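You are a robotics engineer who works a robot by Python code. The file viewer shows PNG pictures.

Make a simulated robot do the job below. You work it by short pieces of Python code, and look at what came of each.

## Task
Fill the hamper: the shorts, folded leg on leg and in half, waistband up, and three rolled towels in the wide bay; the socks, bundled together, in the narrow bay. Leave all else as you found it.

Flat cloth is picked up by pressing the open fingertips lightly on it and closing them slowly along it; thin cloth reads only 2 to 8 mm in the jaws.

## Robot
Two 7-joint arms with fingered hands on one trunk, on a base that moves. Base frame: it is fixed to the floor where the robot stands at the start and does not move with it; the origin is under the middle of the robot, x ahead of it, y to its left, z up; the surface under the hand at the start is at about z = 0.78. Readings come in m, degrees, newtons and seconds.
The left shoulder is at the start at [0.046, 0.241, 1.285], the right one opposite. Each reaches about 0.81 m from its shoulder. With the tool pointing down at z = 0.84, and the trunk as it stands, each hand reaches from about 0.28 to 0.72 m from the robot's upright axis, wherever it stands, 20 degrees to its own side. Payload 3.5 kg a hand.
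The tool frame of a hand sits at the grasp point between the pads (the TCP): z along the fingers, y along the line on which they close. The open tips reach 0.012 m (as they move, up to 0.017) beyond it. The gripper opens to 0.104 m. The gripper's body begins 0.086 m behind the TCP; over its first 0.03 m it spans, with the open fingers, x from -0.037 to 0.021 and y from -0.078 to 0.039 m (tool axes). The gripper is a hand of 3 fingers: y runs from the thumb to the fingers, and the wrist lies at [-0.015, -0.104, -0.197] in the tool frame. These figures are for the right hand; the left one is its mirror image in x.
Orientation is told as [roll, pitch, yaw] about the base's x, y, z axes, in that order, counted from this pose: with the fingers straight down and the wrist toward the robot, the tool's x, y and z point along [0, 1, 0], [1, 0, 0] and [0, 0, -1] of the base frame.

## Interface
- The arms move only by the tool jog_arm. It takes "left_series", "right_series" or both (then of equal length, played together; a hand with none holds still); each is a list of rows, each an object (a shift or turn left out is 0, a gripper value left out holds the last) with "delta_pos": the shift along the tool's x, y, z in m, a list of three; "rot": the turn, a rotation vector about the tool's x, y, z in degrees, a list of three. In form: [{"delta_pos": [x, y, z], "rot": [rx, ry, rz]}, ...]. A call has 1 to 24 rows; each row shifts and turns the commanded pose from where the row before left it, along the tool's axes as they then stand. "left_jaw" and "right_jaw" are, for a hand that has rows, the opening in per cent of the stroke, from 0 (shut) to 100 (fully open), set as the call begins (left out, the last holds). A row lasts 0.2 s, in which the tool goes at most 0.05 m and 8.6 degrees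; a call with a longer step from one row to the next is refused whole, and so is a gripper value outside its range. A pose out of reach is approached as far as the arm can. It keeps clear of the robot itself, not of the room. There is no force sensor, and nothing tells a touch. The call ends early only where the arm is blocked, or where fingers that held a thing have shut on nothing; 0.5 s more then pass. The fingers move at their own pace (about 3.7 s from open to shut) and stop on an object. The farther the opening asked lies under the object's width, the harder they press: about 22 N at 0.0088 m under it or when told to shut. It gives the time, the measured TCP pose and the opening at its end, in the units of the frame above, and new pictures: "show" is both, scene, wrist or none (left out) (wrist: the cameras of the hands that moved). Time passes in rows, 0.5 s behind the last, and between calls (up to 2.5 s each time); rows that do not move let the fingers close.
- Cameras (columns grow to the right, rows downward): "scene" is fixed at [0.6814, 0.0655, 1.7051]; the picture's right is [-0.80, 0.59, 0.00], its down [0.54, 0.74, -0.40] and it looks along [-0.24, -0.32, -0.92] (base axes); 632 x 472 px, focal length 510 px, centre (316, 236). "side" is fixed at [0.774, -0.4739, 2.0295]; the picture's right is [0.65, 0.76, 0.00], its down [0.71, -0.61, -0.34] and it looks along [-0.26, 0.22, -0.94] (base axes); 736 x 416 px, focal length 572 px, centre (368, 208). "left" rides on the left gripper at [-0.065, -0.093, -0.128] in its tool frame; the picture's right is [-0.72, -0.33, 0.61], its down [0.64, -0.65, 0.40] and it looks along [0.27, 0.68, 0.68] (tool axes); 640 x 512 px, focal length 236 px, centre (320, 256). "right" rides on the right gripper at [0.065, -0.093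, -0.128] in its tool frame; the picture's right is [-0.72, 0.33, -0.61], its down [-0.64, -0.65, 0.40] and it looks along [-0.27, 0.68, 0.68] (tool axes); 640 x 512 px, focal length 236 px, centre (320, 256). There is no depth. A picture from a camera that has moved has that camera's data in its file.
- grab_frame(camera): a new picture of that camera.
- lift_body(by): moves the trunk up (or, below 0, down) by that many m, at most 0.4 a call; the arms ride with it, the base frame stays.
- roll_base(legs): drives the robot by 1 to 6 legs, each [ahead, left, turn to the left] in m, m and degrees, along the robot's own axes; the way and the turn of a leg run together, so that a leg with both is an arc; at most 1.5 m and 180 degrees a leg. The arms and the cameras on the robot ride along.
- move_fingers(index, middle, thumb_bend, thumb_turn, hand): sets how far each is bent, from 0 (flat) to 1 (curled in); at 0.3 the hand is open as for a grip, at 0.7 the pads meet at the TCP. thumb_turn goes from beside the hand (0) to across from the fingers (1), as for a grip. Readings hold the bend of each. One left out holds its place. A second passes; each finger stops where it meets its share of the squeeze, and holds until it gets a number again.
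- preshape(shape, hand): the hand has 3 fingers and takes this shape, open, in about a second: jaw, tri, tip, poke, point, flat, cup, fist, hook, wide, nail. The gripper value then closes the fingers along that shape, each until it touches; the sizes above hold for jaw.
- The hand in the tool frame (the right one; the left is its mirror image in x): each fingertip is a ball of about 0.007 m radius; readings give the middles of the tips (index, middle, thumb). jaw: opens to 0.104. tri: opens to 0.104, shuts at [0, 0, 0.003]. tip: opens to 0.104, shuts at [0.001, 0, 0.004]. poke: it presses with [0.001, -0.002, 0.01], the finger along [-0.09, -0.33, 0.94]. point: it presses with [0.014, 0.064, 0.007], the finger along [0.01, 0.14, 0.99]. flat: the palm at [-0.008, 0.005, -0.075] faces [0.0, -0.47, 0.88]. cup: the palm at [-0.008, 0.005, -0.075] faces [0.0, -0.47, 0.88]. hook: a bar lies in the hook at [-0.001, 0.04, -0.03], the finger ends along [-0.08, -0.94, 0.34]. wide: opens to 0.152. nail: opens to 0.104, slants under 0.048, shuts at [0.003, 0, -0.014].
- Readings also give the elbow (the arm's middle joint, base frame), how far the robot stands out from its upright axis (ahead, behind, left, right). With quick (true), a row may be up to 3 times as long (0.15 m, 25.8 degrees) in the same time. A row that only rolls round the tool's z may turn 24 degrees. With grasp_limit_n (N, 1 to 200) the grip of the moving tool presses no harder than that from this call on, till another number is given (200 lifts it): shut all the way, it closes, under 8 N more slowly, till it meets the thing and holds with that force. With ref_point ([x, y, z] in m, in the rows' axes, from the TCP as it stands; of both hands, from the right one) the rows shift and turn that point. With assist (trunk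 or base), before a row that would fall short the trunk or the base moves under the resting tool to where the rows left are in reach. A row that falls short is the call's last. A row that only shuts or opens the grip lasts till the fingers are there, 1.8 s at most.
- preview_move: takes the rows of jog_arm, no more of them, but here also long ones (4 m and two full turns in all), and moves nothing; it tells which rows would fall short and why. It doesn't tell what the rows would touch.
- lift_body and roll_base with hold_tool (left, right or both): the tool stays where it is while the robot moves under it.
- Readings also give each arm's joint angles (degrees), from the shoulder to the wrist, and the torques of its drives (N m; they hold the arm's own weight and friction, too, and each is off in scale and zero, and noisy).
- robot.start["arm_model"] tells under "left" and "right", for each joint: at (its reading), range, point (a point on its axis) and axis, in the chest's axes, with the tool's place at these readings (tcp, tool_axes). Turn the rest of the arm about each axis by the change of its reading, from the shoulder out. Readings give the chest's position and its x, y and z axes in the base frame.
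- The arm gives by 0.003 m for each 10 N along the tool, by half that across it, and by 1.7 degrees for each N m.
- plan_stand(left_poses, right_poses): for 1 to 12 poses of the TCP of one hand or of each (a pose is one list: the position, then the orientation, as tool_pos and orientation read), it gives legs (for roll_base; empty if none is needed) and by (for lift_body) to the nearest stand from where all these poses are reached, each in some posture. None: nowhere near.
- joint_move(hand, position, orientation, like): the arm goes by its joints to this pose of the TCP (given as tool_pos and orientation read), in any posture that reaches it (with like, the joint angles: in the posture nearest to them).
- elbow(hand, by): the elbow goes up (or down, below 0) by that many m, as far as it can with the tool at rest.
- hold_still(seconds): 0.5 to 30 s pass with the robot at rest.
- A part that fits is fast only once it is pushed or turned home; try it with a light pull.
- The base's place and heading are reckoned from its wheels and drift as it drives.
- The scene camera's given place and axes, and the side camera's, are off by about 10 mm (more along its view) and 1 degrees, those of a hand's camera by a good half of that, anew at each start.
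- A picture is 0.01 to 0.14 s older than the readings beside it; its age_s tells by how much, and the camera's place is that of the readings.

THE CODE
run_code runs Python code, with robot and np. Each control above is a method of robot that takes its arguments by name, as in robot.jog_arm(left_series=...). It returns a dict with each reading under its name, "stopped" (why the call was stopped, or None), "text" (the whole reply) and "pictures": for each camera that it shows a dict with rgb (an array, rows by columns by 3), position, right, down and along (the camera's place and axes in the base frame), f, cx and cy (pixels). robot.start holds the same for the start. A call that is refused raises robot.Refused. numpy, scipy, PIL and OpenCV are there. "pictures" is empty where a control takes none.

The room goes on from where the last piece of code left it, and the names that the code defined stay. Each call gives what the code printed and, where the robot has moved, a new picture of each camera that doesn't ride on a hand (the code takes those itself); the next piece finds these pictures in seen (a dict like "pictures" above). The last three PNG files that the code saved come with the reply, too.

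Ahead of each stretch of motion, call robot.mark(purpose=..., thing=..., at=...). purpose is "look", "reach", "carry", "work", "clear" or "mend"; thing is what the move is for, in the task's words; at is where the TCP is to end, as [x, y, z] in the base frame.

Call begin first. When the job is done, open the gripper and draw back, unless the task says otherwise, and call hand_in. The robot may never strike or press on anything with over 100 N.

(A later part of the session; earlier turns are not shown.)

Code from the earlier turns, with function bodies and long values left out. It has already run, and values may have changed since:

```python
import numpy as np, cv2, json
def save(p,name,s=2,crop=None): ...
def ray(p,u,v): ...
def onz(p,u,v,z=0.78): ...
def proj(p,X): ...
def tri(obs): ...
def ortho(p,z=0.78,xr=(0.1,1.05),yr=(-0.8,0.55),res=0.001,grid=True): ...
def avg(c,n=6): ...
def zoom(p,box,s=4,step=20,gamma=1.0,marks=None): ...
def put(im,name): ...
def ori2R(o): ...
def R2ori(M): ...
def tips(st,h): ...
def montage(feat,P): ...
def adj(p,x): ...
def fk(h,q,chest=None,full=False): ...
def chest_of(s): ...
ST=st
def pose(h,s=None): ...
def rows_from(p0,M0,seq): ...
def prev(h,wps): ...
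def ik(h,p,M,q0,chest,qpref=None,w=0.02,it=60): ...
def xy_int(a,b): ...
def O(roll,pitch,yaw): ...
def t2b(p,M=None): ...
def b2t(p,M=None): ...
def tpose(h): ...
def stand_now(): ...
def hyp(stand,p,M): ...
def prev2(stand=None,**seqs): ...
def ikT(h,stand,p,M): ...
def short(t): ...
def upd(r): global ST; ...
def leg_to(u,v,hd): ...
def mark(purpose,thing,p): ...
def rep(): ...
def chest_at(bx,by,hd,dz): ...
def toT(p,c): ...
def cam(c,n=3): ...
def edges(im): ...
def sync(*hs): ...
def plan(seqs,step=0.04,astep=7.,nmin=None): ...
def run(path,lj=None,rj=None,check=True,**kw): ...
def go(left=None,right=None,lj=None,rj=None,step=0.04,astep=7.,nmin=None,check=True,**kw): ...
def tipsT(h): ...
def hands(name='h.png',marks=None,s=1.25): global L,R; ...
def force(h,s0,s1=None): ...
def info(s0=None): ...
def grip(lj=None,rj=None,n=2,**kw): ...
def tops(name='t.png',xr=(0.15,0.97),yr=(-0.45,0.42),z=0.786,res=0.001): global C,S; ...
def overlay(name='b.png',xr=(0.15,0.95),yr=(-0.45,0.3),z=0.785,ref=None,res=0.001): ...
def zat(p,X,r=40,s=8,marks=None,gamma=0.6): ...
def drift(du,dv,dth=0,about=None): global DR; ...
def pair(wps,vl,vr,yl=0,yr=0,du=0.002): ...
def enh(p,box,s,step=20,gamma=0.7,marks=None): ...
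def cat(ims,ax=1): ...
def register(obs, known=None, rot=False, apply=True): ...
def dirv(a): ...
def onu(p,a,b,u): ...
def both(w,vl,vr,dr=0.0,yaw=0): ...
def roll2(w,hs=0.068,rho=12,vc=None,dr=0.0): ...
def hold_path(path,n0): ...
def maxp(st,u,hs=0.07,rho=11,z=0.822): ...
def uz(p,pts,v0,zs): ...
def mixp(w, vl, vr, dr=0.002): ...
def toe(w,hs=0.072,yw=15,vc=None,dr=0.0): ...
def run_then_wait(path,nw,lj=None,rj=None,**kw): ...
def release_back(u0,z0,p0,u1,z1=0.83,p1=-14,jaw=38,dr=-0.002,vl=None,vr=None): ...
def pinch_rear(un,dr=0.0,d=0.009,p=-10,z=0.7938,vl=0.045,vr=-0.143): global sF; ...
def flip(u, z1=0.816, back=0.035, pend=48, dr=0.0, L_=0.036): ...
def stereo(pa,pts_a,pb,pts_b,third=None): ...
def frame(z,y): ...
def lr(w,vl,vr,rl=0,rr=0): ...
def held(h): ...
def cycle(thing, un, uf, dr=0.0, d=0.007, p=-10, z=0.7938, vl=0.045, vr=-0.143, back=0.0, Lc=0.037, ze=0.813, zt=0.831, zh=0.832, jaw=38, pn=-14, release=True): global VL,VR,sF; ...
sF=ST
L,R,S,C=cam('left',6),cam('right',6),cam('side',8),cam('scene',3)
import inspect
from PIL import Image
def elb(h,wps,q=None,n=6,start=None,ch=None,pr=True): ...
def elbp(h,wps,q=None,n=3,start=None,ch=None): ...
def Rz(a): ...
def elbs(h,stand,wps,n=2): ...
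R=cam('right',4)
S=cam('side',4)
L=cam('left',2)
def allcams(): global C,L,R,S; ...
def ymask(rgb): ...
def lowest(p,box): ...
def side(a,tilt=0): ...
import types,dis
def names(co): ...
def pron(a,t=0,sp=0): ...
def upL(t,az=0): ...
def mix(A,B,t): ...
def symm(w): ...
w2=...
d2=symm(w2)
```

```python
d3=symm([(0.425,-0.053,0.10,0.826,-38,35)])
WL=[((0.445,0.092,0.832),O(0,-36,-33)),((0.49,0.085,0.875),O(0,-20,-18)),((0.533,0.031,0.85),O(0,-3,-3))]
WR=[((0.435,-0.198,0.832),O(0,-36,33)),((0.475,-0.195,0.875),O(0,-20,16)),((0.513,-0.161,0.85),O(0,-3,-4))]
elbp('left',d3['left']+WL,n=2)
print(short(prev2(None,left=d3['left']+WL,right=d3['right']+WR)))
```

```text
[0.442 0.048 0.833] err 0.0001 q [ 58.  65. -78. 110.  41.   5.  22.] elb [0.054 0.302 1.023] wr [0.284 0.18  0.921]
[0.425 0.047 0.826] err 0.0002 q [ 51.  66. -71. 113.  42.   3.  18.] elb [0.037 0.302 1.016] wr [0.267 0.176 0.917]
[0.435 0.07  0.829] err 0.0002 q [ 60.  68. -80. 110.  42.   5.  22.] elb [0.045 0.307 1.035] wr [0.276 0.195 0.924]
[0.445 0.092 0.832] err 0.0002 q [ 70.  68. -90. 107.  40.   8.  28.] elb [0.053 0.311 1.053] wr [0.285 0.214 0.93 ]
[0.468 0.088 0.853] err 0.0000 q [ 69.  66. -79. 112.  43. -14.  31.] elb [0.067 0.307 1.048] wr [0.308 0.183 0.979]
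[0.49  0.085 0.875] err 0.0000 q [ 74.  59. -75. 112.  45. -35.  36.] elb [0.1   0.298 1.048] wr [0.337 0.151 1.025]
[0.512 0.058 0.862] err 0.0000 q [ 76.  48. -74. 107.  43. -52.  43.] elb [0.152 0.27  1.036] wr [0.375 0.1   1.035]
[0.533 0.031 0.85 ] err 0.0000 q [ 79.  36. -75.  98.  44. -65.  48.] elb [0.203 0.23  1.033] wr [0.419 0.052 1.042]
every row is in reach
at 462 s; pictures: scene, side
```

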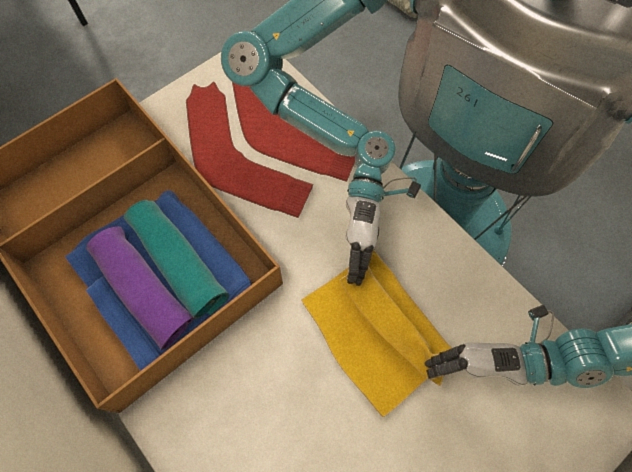

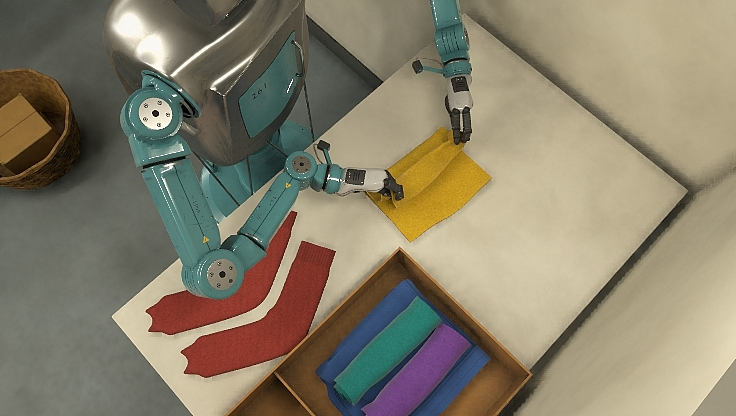

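```python
go(**d3,step=0.02)
mark('clear','yellow towel',WL[0][0])
go(left=[((0.427,0.052,0.827),O(0,-38,-35))],right=[((0.426,-0.158,0.827),O(0,-38,35))],lj=40,rj=40,nmin=3)
mark('reach','yellow towel',WL[-1][0])
go(left=WL,right=WR,step=0.025)
print(ST['stopped']); rep()
tops('y0.png',(0.3,0.7),(-0.27,0.15),0.787,0.0006)
hands('h.png')
```

```text
left err mm [0.4 0.1 1.2] ang 0.1 gap 0.0 at [0.4254 0.0471 0.8272]
right err mm [-1.8  0.7  0. ] ang 0.1 gap 0.0 at [ 0.4232 -0.1523  0.826 ]
left err mm [ 0.7 -0.2  0.8] ang 0.0 gap 0.0406 at [0.4277 0.0518 0.8278]
right err mm [-2.1  0.4 -0.5] ang 0.1 gap 0.0413 at [ 0.4239 -0.1576  0.8265]
left err mm [ 0.2 -0.7  0.5] ang 0.0 gap 0.0415 at [0.5332 0.0303 0.8505]
right err mm [-1.6  0.6 -0.1] ang 0.3 gap 0.0421 at [ 0.5114 -0.1604  0.8499]
None
left [0.5332 0.0303 0.8505] [-0. -3. -3.] gap 0.0415 q [80.0, 36.0, -76.0, 97.8, 44.4, -64.4, 48.1] elbow [0.2  0.23 1.03]
right [ 0.5114 -0.1604  0.8499] [-0.1 -2.8 -4.2] gap 0.0421 q [75.2, 17.5, -75.8, 104.3, 26.1, -104.7, 90.1] elbow [ 0.4  -0.44  1.  ]
stand [-0.029 -0.234 13.655 -0.158] t 466.9
at 467 s; pictures: scene, side, y0.png, h.png
```

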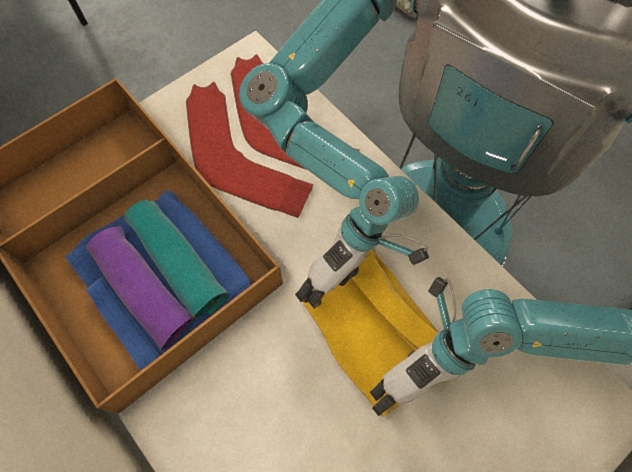

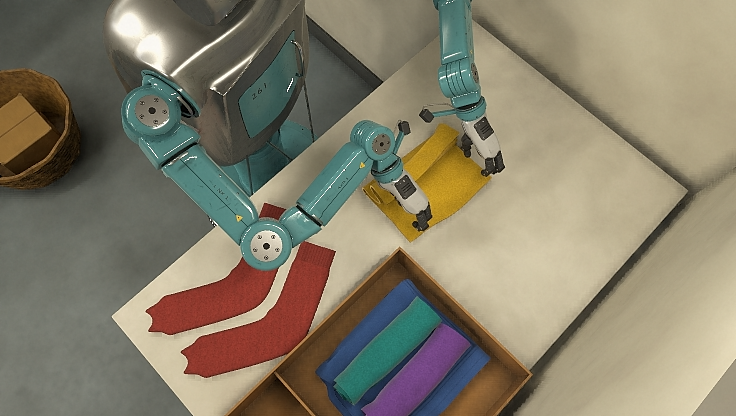

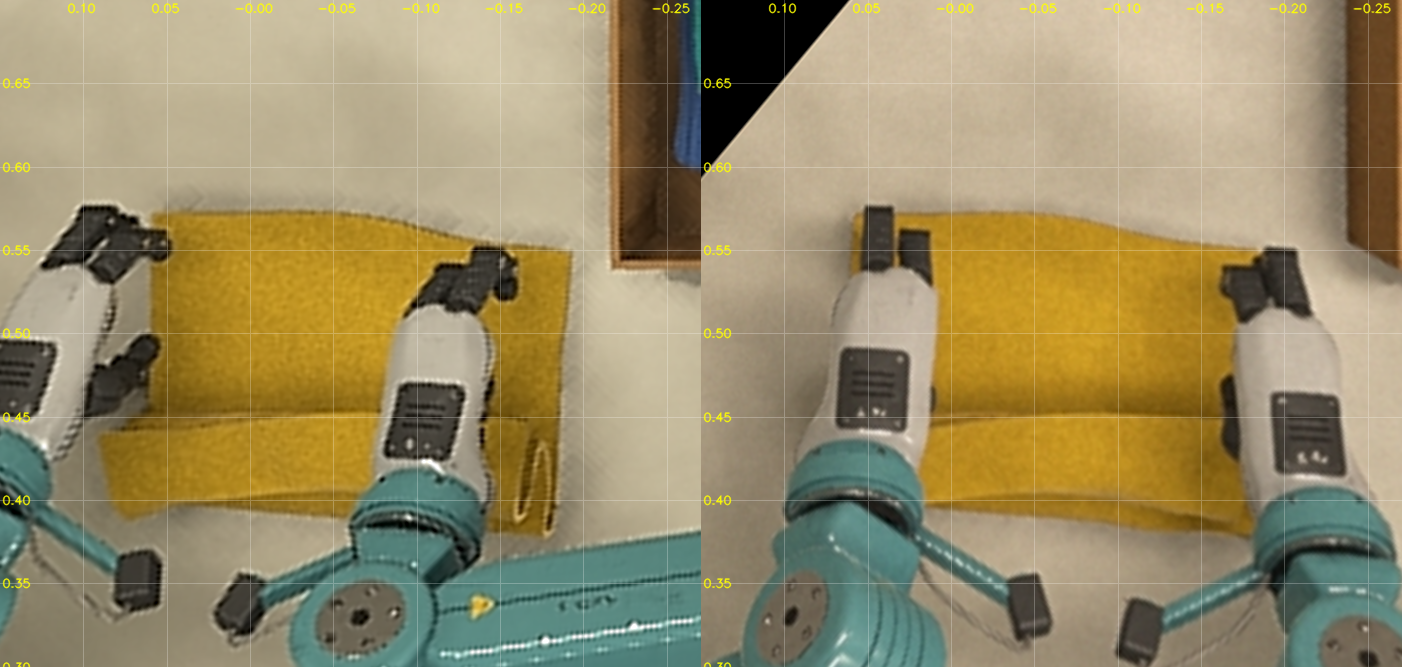

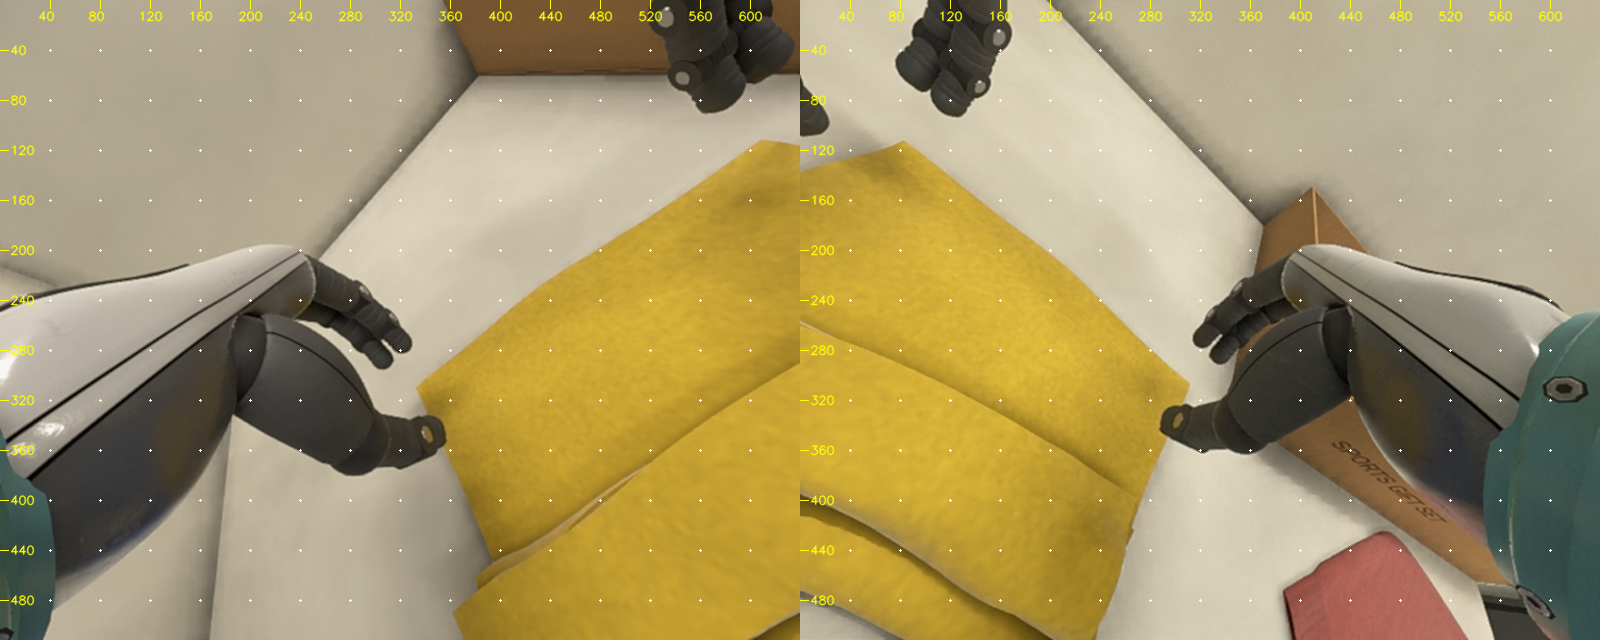

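```python
cl,e1=tri([(L,333,310),(R,83,112.5)]); cr,e2=tri([(L,609,112),(R,311,307)])
print(cl,e1,cr,e2,np.linalg.norm(cl-cr))
for z in (0.7865,):
    print([np.round(onz(L,*p,z),3) for p in [(333,310),(360,288),(400,254),(440,224),(500,187),(560,146),(609,112),(360,365),(385,425)]])
    print([np.round(onz(R,*p,z),3) for p in [(311,307),(280,280),(240,243),(200,206),(140,158),(83,112.5),(285,355),(270,395)]])
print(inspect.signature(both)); print(both([(0.5,0.8,-2)],0.03,-0.16,dr=-0.02))
```

```text
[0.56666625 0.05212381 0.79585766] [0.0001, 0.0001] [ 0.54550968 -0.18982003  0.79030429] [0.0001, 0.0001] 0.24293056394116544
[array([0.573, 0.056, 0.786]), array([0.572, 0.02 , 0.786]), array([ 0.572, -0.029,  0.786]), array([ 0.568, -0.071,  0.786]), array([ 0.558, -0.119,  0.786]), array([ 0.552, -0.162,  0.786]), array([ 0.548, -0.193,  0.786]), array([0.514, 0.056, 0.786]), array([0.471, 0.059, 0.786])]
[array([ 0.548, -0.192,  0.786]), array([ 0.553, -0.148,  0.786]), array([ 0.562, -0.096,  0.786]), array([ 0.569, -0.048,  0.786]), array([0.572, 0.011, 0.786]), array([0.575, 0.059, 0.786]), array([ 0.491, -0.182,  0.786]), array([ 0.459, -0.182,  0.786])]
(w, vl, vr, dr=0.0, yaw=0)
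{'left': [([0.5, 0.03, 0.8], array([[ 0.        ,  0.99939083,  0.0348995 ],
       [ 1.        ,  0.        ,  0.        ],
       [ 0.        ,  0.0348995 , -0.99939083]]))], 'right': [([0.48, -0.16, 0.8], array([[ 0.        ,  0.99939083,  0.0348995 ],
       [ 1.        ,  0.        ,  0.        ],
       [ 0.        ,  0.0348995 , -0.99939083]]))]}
at 467 s; pictures: none, as the robot has not moved
```

```python
S=cam('side',6); C=cam('scene',6); L=cam('left',4); R=cam('right',4)
Image.fromarray(cat([enh(L,(310,270,410,390),6,step=10,gamma=0.8),enh(R,(0,80,130,170),8,step=10,gamma=0.8)])).save('ya.png')
Image.fromarray(cat([enh(S,(355,150,505,255),6,step=10,gamma=0.9),enh(C,(290,290,400,425),4.667,step=10,gamma=0.9)])).save('yb.png')
eL=[(333,310),(360,288),(400,254),(440,224),(500,187),(560,146),(609,112)]
eR=[(83,112.5),(110,134),(140,158),(170,182),(200,206),(240,243),(280,280),(311,307)]
sL=[(333,310),(345,337),(360,365),(372,396),(385,425),(392,445)]
sR=[(83,112.5),(70,119),(40,125),(0,134)]
_=stereo(L,sL,R,sR)
```

```text
(333, 310) [0.5666 0.0522 0.7957] [0.0, 0.0] 
(345, 337) [0.5391 0.055  0.7915] [0.0, 0.0] 
(360, 365) [0.5089 0.048  0.8027] [0.0019, 0.0019] 
(372, 396) [0.4815 0.0248 0.8422] [0.0105, 0.0105] 
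(385, 425) [0.4617 0.0027 0.8788] [0.0145, 0.0145] 
(392, 445) [ 0.4539 -0.0065  0.8945] [0.0161, 0.0161] 
len 0.181
at 467 s; pictures: ya.png, yb.png
```

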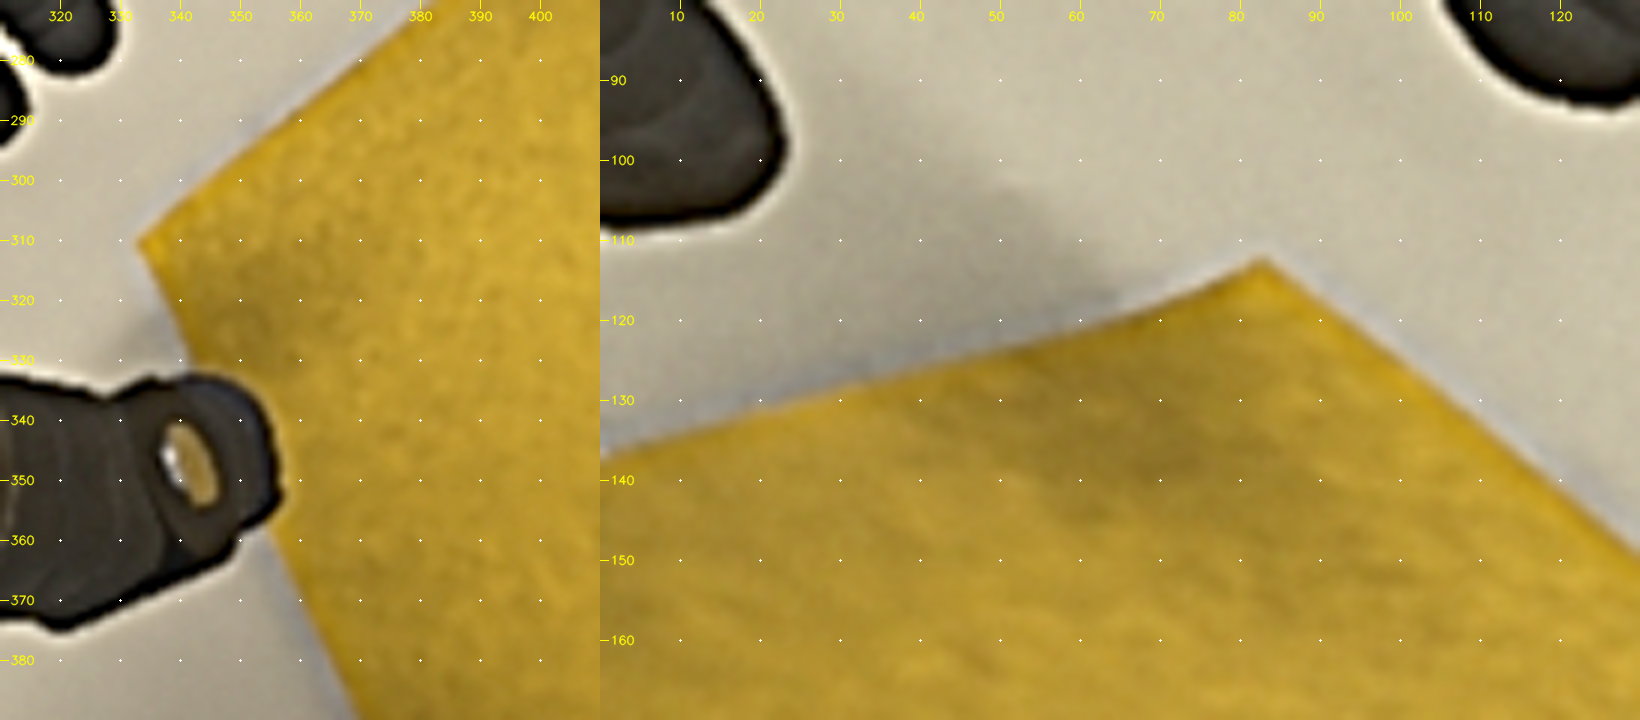

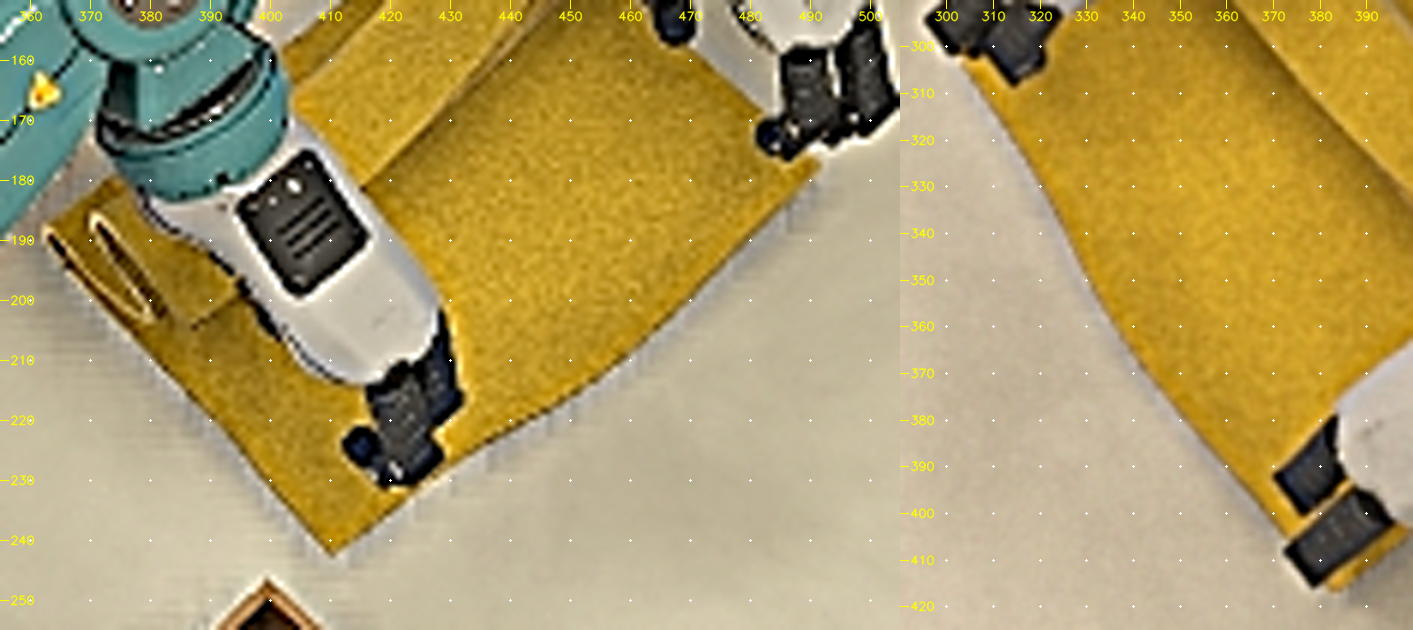

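```python
mark('reach','yellow towel',(0.532,0.029,0.7918))
go(left=[((0.532,0.029,0.805),O(0,-2,-2)),((0.532,0.029,0.7918),O(0,-2,-2))],right=[((0.5135,-0.1625,0.805),O(0,-2,-4)),((0.5135,-0.1625,0.7918),O(0,-2,-4))],step=0.02)
grip(0,0,n=1)
print(ST['stopped'],held('left'),held('right'))
hands('h.png')
```

```text
left err mm [ 0.5 -0.5  3.1] ang 0.5 gap 0.0418 at [0.5325 0.0285 0.7949]
right err mm [-1.7  0.7  3. ] ang 0.4 gap 0.0425 at [ 0.5118 -0.1618  0.7948]
gaps 0.0 0.0 dt 2.8 z 0.7956 0.7954
None 0.01595 0.01565
at 471 s; pictures: scene, side, h.png
```

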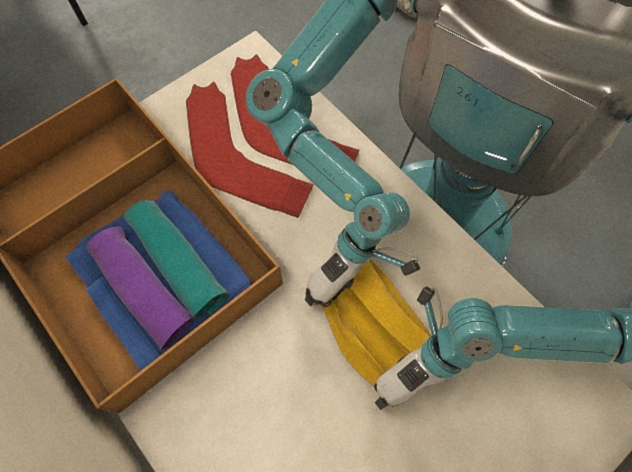

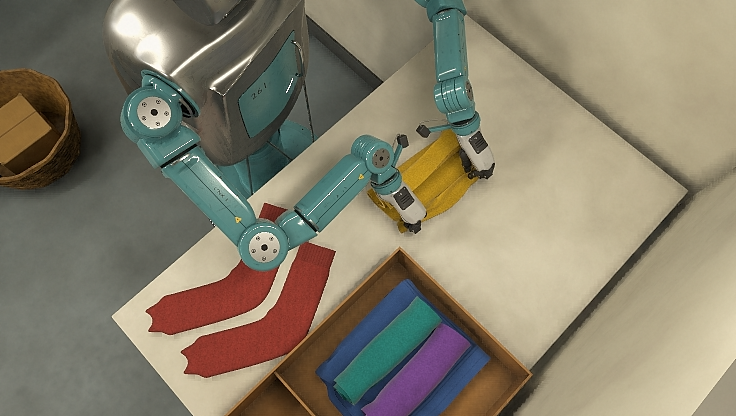

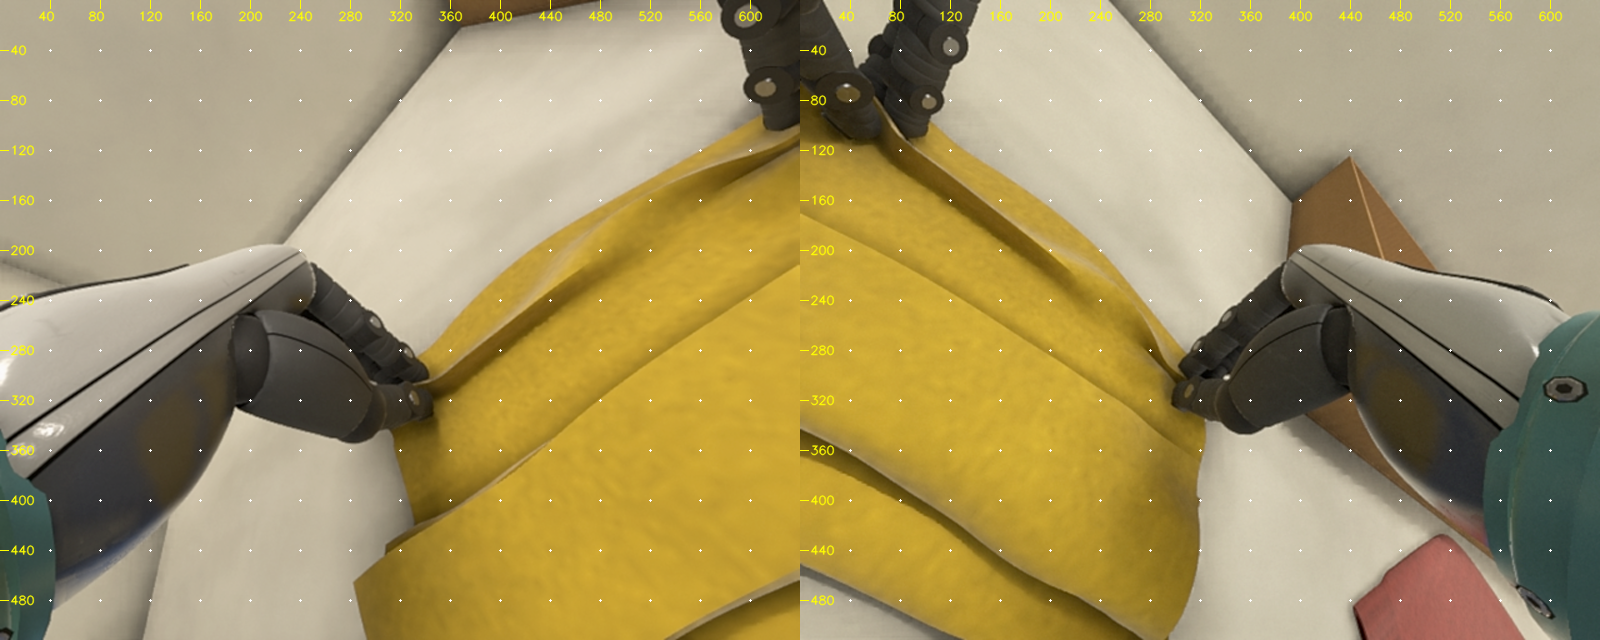

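```python
VL,VR=0.046,-0.144
d=lr([(0.555,0.86,-7)],0.037,-0.154); 
d['right']=[((0.543,-0.154,0.86),O(0,-7,-2))]
e=both([(0.62,0.95,-15),(0.668,1.05,-27),(0.685,1.09,-31),(0.69,1.114,-32)],VL,VR)
mark('work','yellow towel',(0.69,VL,1.114))
go(left=d['left']+e['left'],right=d['right']+e['right'],step=0.028)
print(ST['stopped'],held('left'),held('right')); rep()
upd(robot.hold_still(seconds=1.5))
hands('h.png')
```

```text
left err mm [ 0.7 -0.9  1. ] ang 0.2 gap 0.0 at [0.6907 0.0451 1.115 ]
right err mm [-1.  -0.3  0.2] ang 0.5 gap 0.0 at [ 0.689  -0.1443  1.1142]
None 0.01525 0.0149
left [0.6907 0.0451 1.115 ] [ -0.2 -32.1   0.1] gap 0.0 q [100.6, 22.5, -67.0, 71.1, 42.1, -52.9, 39.5] elbow [0.26 0.18 1.13]
right [ 0.689  -0.1443  1.1142] [  0.1 -31.6  -0.2] gap 0.0 q [102.3, 12.8, -70.7, 78.9, 20.4, -88.0, 68.5] elbow [ 0.42 -0.41  1.14]
stand [-0.029 -0.234 13.655 -0.159] t 474.1
at 476 s; pictures: scene, side, h.png
```

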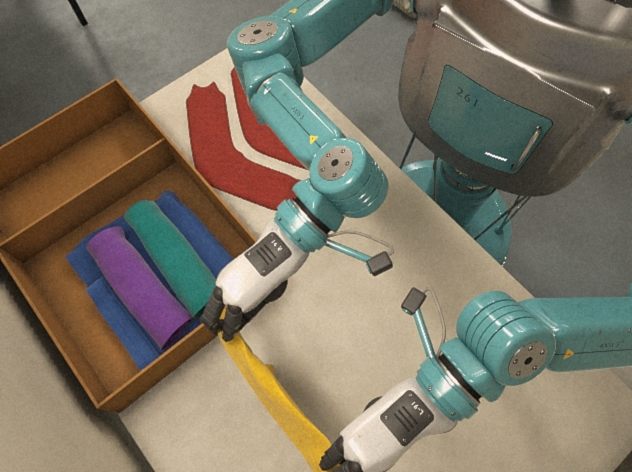

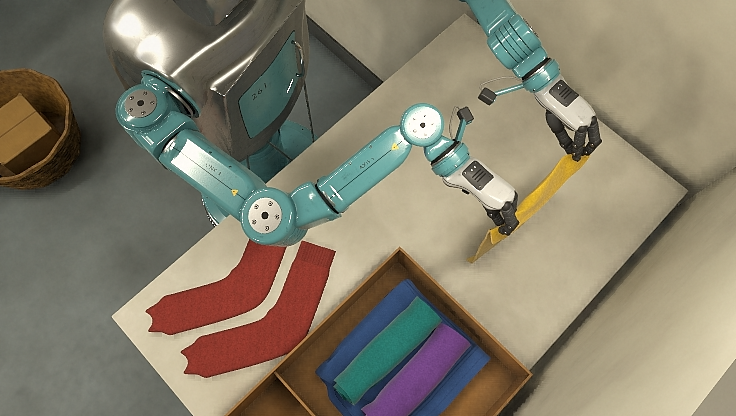

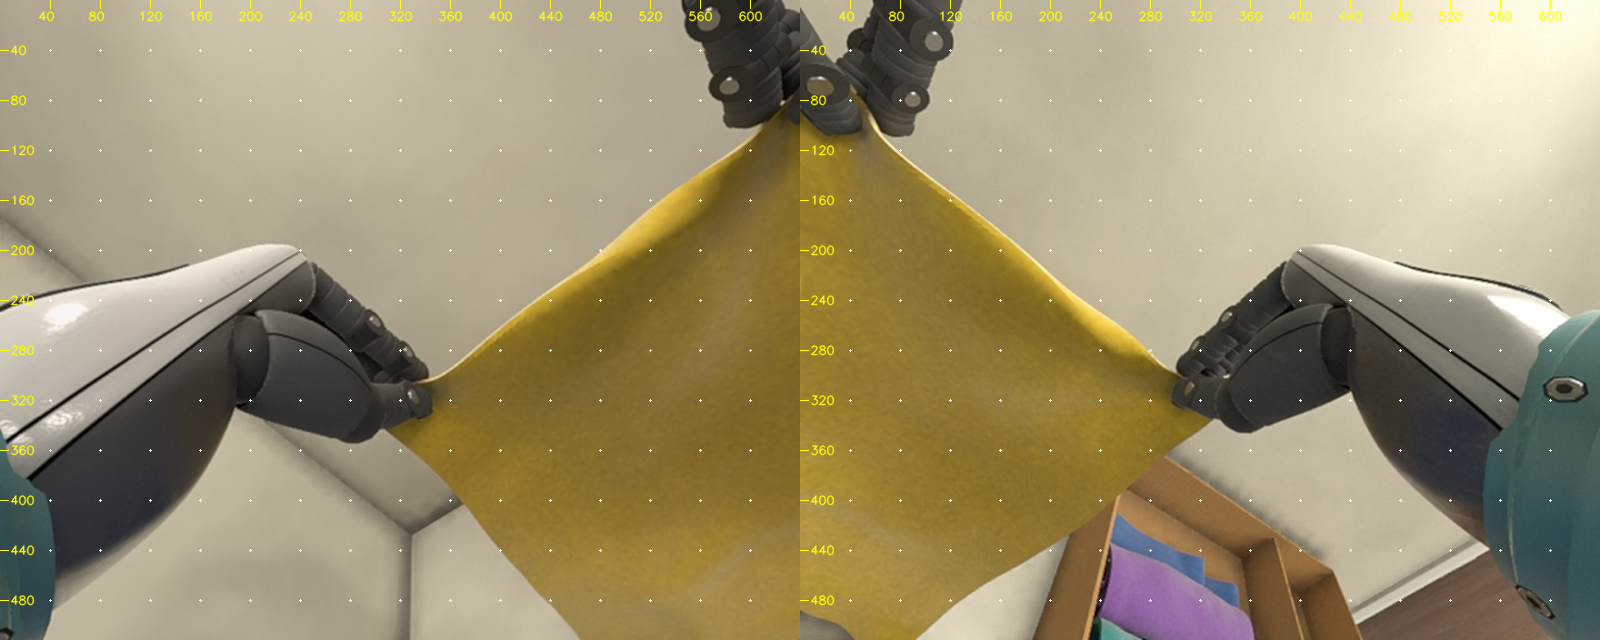

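```python
e=both([(0.675,1.095,-31),(0.63,1.06,-28),(0.535,0.975,-20),(0.44,0.885,-9),(0.398,0.843,2)],VL,VR)
f=both([(0.402,0.838,30),(0.412,0.826,68),(0.415,0.816,68),(0.427,0.812,63),(0.446,0.8108,49)],VL,VR)
o=elb('left',e['left']+f['left'],n=2)
ev=[b2t(r[2][3],np.eye(3))[0][1] for _,_,_,r in o]; print(np.round(ev,3))
if max(ev)<0.32:
    mark('work','yellow towel',(0.398,VL,0.843))
    go(**e,step=0.03)
    print(ST['stopped'],held('left'),held('right')); rep()
    tops('y0.png',(0.3,0.8),(-0.27,0.2),0.787,0.0007)
```

```text
[0.186 0.192 0.207 0.22  0.243 0.26  0.273 0.282 0.283 0.283 0.266 0.243
 0.195 0.107 0.102 0.095 0.101 0.107 0.135 0.157]
left err mm [-0.2 -0.7  0.5] ang 0.2 gap 0.0 at [0.3978 0.0453 0.8435]
right err mm [-2.   0.5  0.6] ang 0.1 gap 0.0 at [ 0.396  -0.1435  0.8436]
None 0.01515 0.0155
left [0.3978 0.0453 0.8435] [-0.1  2.1  0.2] gap 0.0 q [74.2, 52.8, -75.8, 127.3, 42.3, -75.3, 61.2] elbow [0.13 0.28 1.04]
right [ 0.396  -0.1435  0.8436] [ 0.1  1.9 -0. ] gap 0.0 q [86.1, 13.1, -92.5, 118.4, 42.1, -107.9, 113.8] elbow [ 0.41 -0.42  1.04]
stand [-0.029 -0.234 13.655 -0.158] t 479.3
at 479 s; pictures: scene, side, y0.png
```

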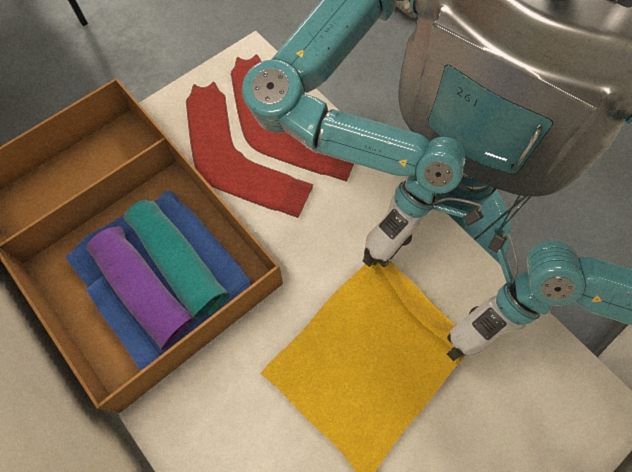

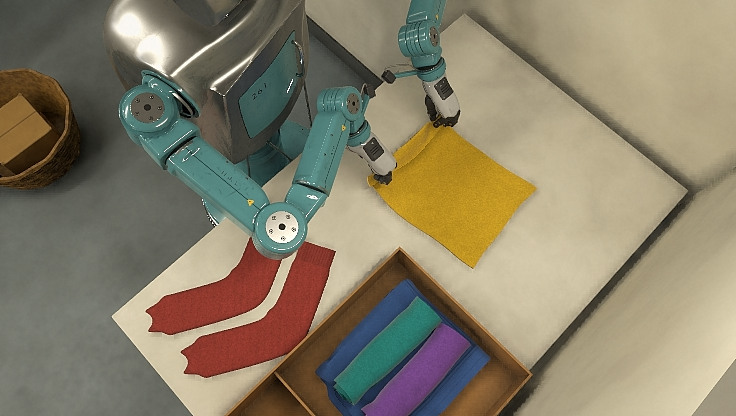

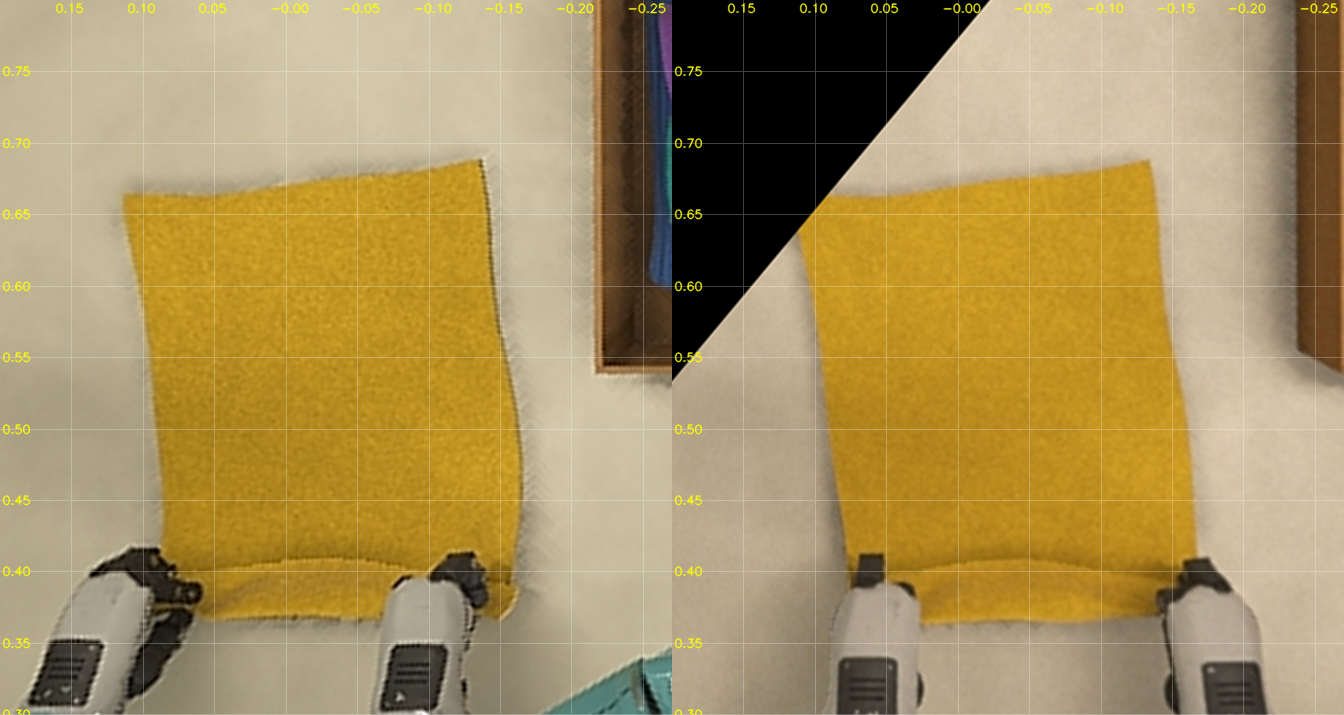

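```python
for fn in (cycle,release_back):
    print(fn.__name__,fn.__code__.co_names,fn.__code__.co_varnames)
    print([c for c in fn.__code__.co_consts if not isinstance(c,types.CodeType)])
# dry run: record the waypoints
_go,_grip,_mark,_held=go,grip,mark,held
REC=[]
def dry(fn,*a,**k):
    global go,grip,mark,held
    REC.clear()
    go=lambda **kw: REC.append(('go',kw))
    grip=lambda *a,**kw: REC.append(('grip',a,kw))
    mark=lambda *a: REC.append(('mark',a))
    held=lambda h: 0.02
    try: fn(*a,**k)
    finally: go,grip,mark,held=_go,_grip,_mark,_held
    for r in REC:
        if r[0]=='go':
            kw=r[1]; print('go',[(round(p[0],4),round(p[1],3),round(p[2],4),round(np.degrees(np.arctan2(-M[0,2],-M[2,2])),1)) for p,M in kw['left']],{k:v for k,v in kw.items() if k not in('left','right')})
        else: print(r)
dry(release_back,0.446,0.8108,49,0.416,z1=0.83,p1=-12,jaw=36,dr=0.002,vl=0.045,vr=-0.143)
print('---')
dry(cycle,'t',0.405,0.455)
```

```text
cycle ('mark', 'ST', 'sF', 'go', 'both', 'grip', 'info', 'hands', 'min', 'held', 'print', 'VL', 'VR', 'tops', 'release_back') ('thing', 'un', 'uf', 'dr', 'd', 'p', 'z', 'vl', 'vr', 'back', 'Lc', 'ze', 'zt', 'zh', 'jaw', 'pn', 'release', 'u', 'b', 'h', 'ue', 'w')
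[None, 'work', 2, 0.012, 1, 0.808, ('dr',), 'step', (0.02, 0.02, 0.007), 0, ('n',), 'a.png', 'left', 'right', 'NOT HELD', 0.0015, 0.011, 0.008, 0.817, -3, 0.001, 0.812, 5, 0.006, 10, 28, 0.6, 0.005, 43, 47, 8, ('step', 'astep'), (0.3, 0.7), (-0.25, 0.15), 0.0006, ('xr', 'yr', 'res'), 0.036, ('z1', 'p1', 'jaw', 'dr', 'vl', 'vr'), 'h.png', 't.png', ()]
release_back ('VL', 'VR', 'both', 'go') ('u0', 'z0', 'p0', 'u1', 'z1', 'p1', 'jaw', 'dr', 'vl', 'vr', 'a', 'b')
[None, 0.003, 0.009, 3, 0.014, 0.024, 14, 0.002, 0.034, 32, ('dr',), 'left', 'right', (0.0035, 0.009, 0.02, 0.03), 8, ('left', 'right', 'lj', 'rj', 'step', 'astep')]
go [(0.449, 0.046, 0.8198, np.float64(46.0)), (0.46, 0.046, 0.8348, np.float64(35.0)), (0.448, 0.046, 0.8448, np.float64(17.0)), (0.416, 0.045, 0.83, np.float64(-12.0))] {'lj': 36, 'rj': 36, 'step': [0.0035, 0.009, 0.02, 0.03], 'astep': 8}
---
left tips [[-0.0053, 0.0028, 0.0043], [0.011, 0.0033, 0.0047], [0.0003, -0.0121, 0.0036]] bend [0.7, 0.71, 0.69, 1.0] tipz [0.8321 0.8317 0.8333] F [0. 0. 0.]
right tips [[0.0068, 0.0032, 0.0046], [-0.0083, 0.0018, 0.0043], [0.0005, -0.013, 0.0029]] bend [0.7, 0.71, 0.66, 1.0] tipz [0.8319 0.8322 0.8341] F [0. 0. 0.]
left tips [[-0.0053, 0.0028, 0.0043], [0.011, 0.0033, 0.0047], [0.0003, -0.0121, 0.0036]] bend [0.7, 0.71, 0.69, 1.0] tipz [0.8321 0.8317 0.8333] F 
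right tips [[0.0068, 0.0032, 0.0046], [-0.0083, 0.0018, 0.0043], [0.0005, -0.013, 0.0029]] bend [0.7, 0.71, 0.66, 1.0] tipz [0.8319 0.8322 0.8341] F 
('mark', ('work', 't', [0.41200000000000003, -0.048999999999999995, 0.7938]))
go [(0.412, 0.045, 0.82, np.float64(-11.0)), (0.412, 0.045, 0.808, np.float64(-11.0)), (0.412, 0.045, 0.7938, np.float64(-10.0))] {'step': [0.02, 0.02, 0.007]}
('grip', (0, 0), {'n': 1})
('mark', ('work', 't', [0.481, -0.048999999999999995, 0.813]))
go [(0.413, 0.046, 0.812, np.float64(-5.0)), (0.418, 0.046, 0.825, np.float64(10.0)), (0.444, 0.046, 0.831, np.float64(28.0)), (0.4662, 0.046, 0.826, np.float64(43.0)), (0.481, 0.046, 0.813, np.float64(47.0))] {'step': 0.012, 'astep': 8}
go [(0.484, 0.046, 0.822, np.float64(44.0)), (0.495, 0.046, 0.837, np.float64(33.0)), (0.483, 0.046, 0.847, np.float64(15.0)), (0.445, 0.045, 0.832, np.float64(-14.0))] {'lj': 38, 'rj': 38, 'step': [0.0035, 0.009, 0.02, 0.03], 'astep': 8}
at 479 s; pictures: a.png, h.png, t.png
```

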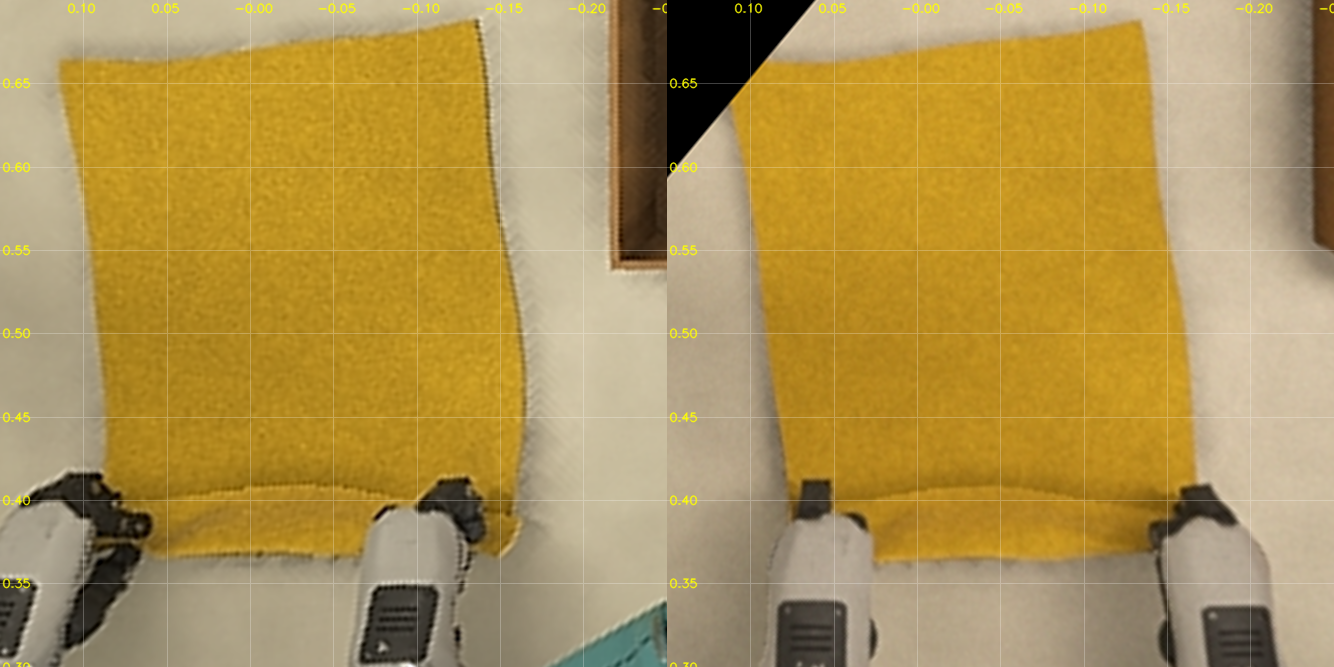

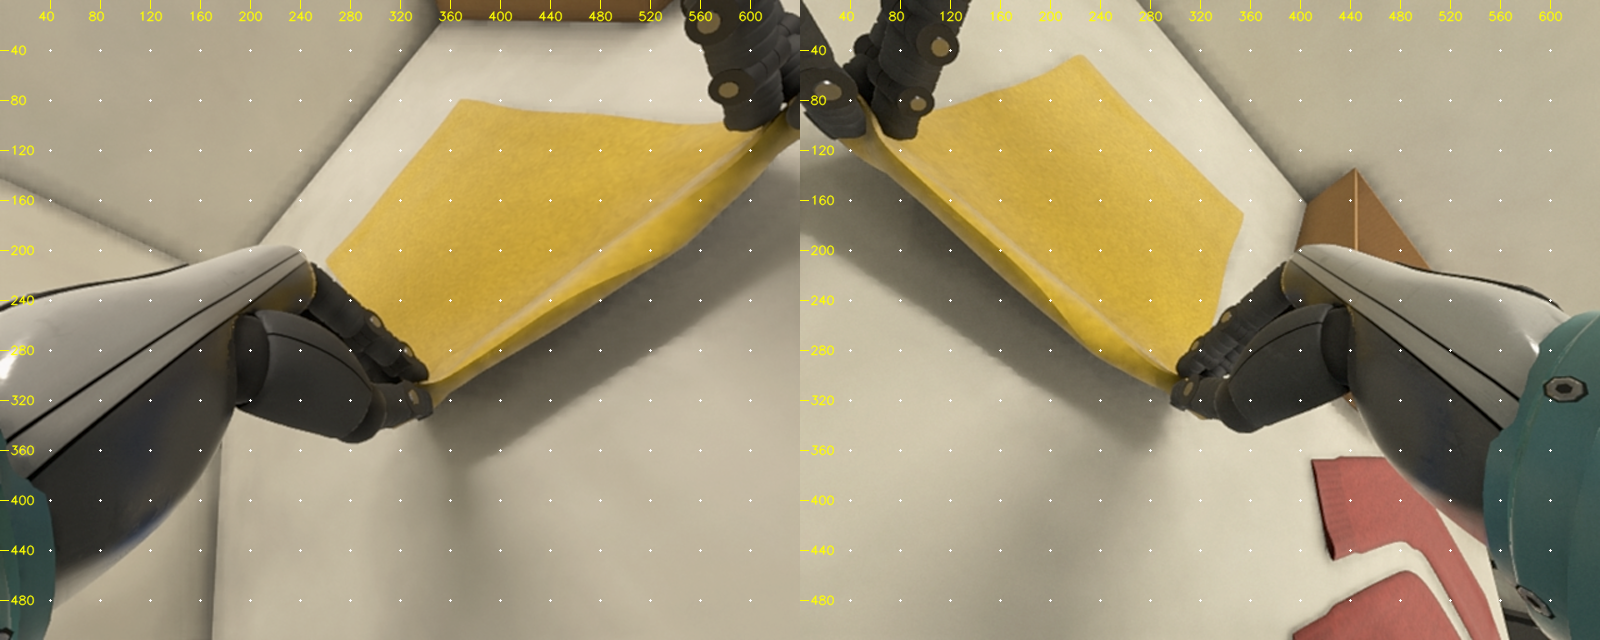

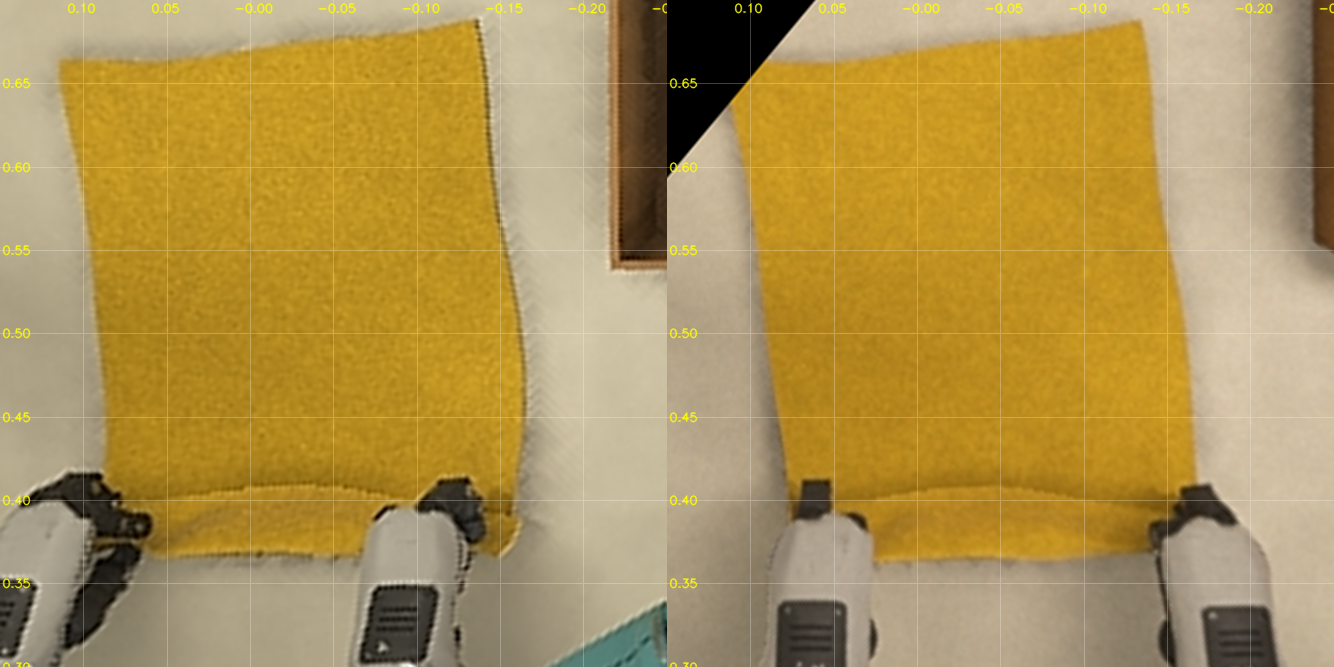

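```python
both0=both
TH=5.5; PIV=np.array([0.396,-0.049,0.0])
def rotT(p): return Rz(TH)@(np.array(p,float)-PIV)+PIV
def both(w,vl,vr,dr=0.0,yaw=0):
    d=both0(w,vl,vr,dr,yaw)
    return {h:[(rotT(p),Rz(TH*0.5)@M) for p,M in d[h]] for h in d}
f1=both([(0.402,0.838,30),(0.412,0.826,68)],VL,VR)
f2=both([(0.415,0.816,68),(0.427,0.812,63),(0.446,0.8108,49)],VL,VR)
print(short(prev2(None,left=f1['left']+f2['left'],right=f1['right']+f2['right'])))
mark('work','yellow towel',f2['left'][-1][0])
go(**f1,step=0.02,astep=7.5)
go(**f2,step=0.008,astep=6)
print(ST['stopped'],held('left'),held('right')); rep(); info(sF)
hands('h.png')
```

```text
every row is in reach
left err mm [ 0.1 -0.9  1.3] ang 0.1 gap 0.0 at [0.4029 0.0467 0.8273]
right err mm [-1.8  0.3  0.7] ang 0.3 gap 0.0 at [ 0.4193 -0.1423  0.8267]
left err mm [-0.1 -0.7  1.5] ang 0.4 gap 0.0 at [0.4366 0.0502 0.8123]
right err mm [-1.7  0.3  0. ] ang 0.2 gap 0.0 at [ 0.4532 -0.1389  0.8108]
None 0.0152 0.0162
left [0.4366 0.0502 0.8123] [-0.5 49.1  2.7] gap 0.0 q [84.2, 21.3, -78.6, 62.9, 79.7, -97.4, 29.6] elbow [0.26 0.17 1.04]
right [ 0.4532 -0.1389  0.8108] [ 0.2 49.2  2.9] gap 0.0 q [84.0, 9.7, -81.1, 65.0, 83.2, -92.9, 65.6] elbow [ 0.41 -0.4   1.04]
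stand [-0.029 -0.234 13.655 -0.158] t 483.4
left tips [[-0.0078, 0.0029, 0.0032], [0.011, 0.0033, 0.0047], [0.0003, -0.0121, 0.0036]] bend [0.7, 0.71, 0.69, 1.0] tipz [0.8011 0.7997 0.8121] F [-0.5  0.5 -6.6]
right tips [[0.0065, 0.0019, 0.0042], [-0.0067, 0.0009, 0.0028], [0.001, -0.0148, 0.0043]] bend [0.7, 0.71, 0.67, 1.0] tipz [0.7996 0.8013 0.8122] F [-0.4 -0.  -7.3]
at 483 s; pictures: scene, side, h.png
```

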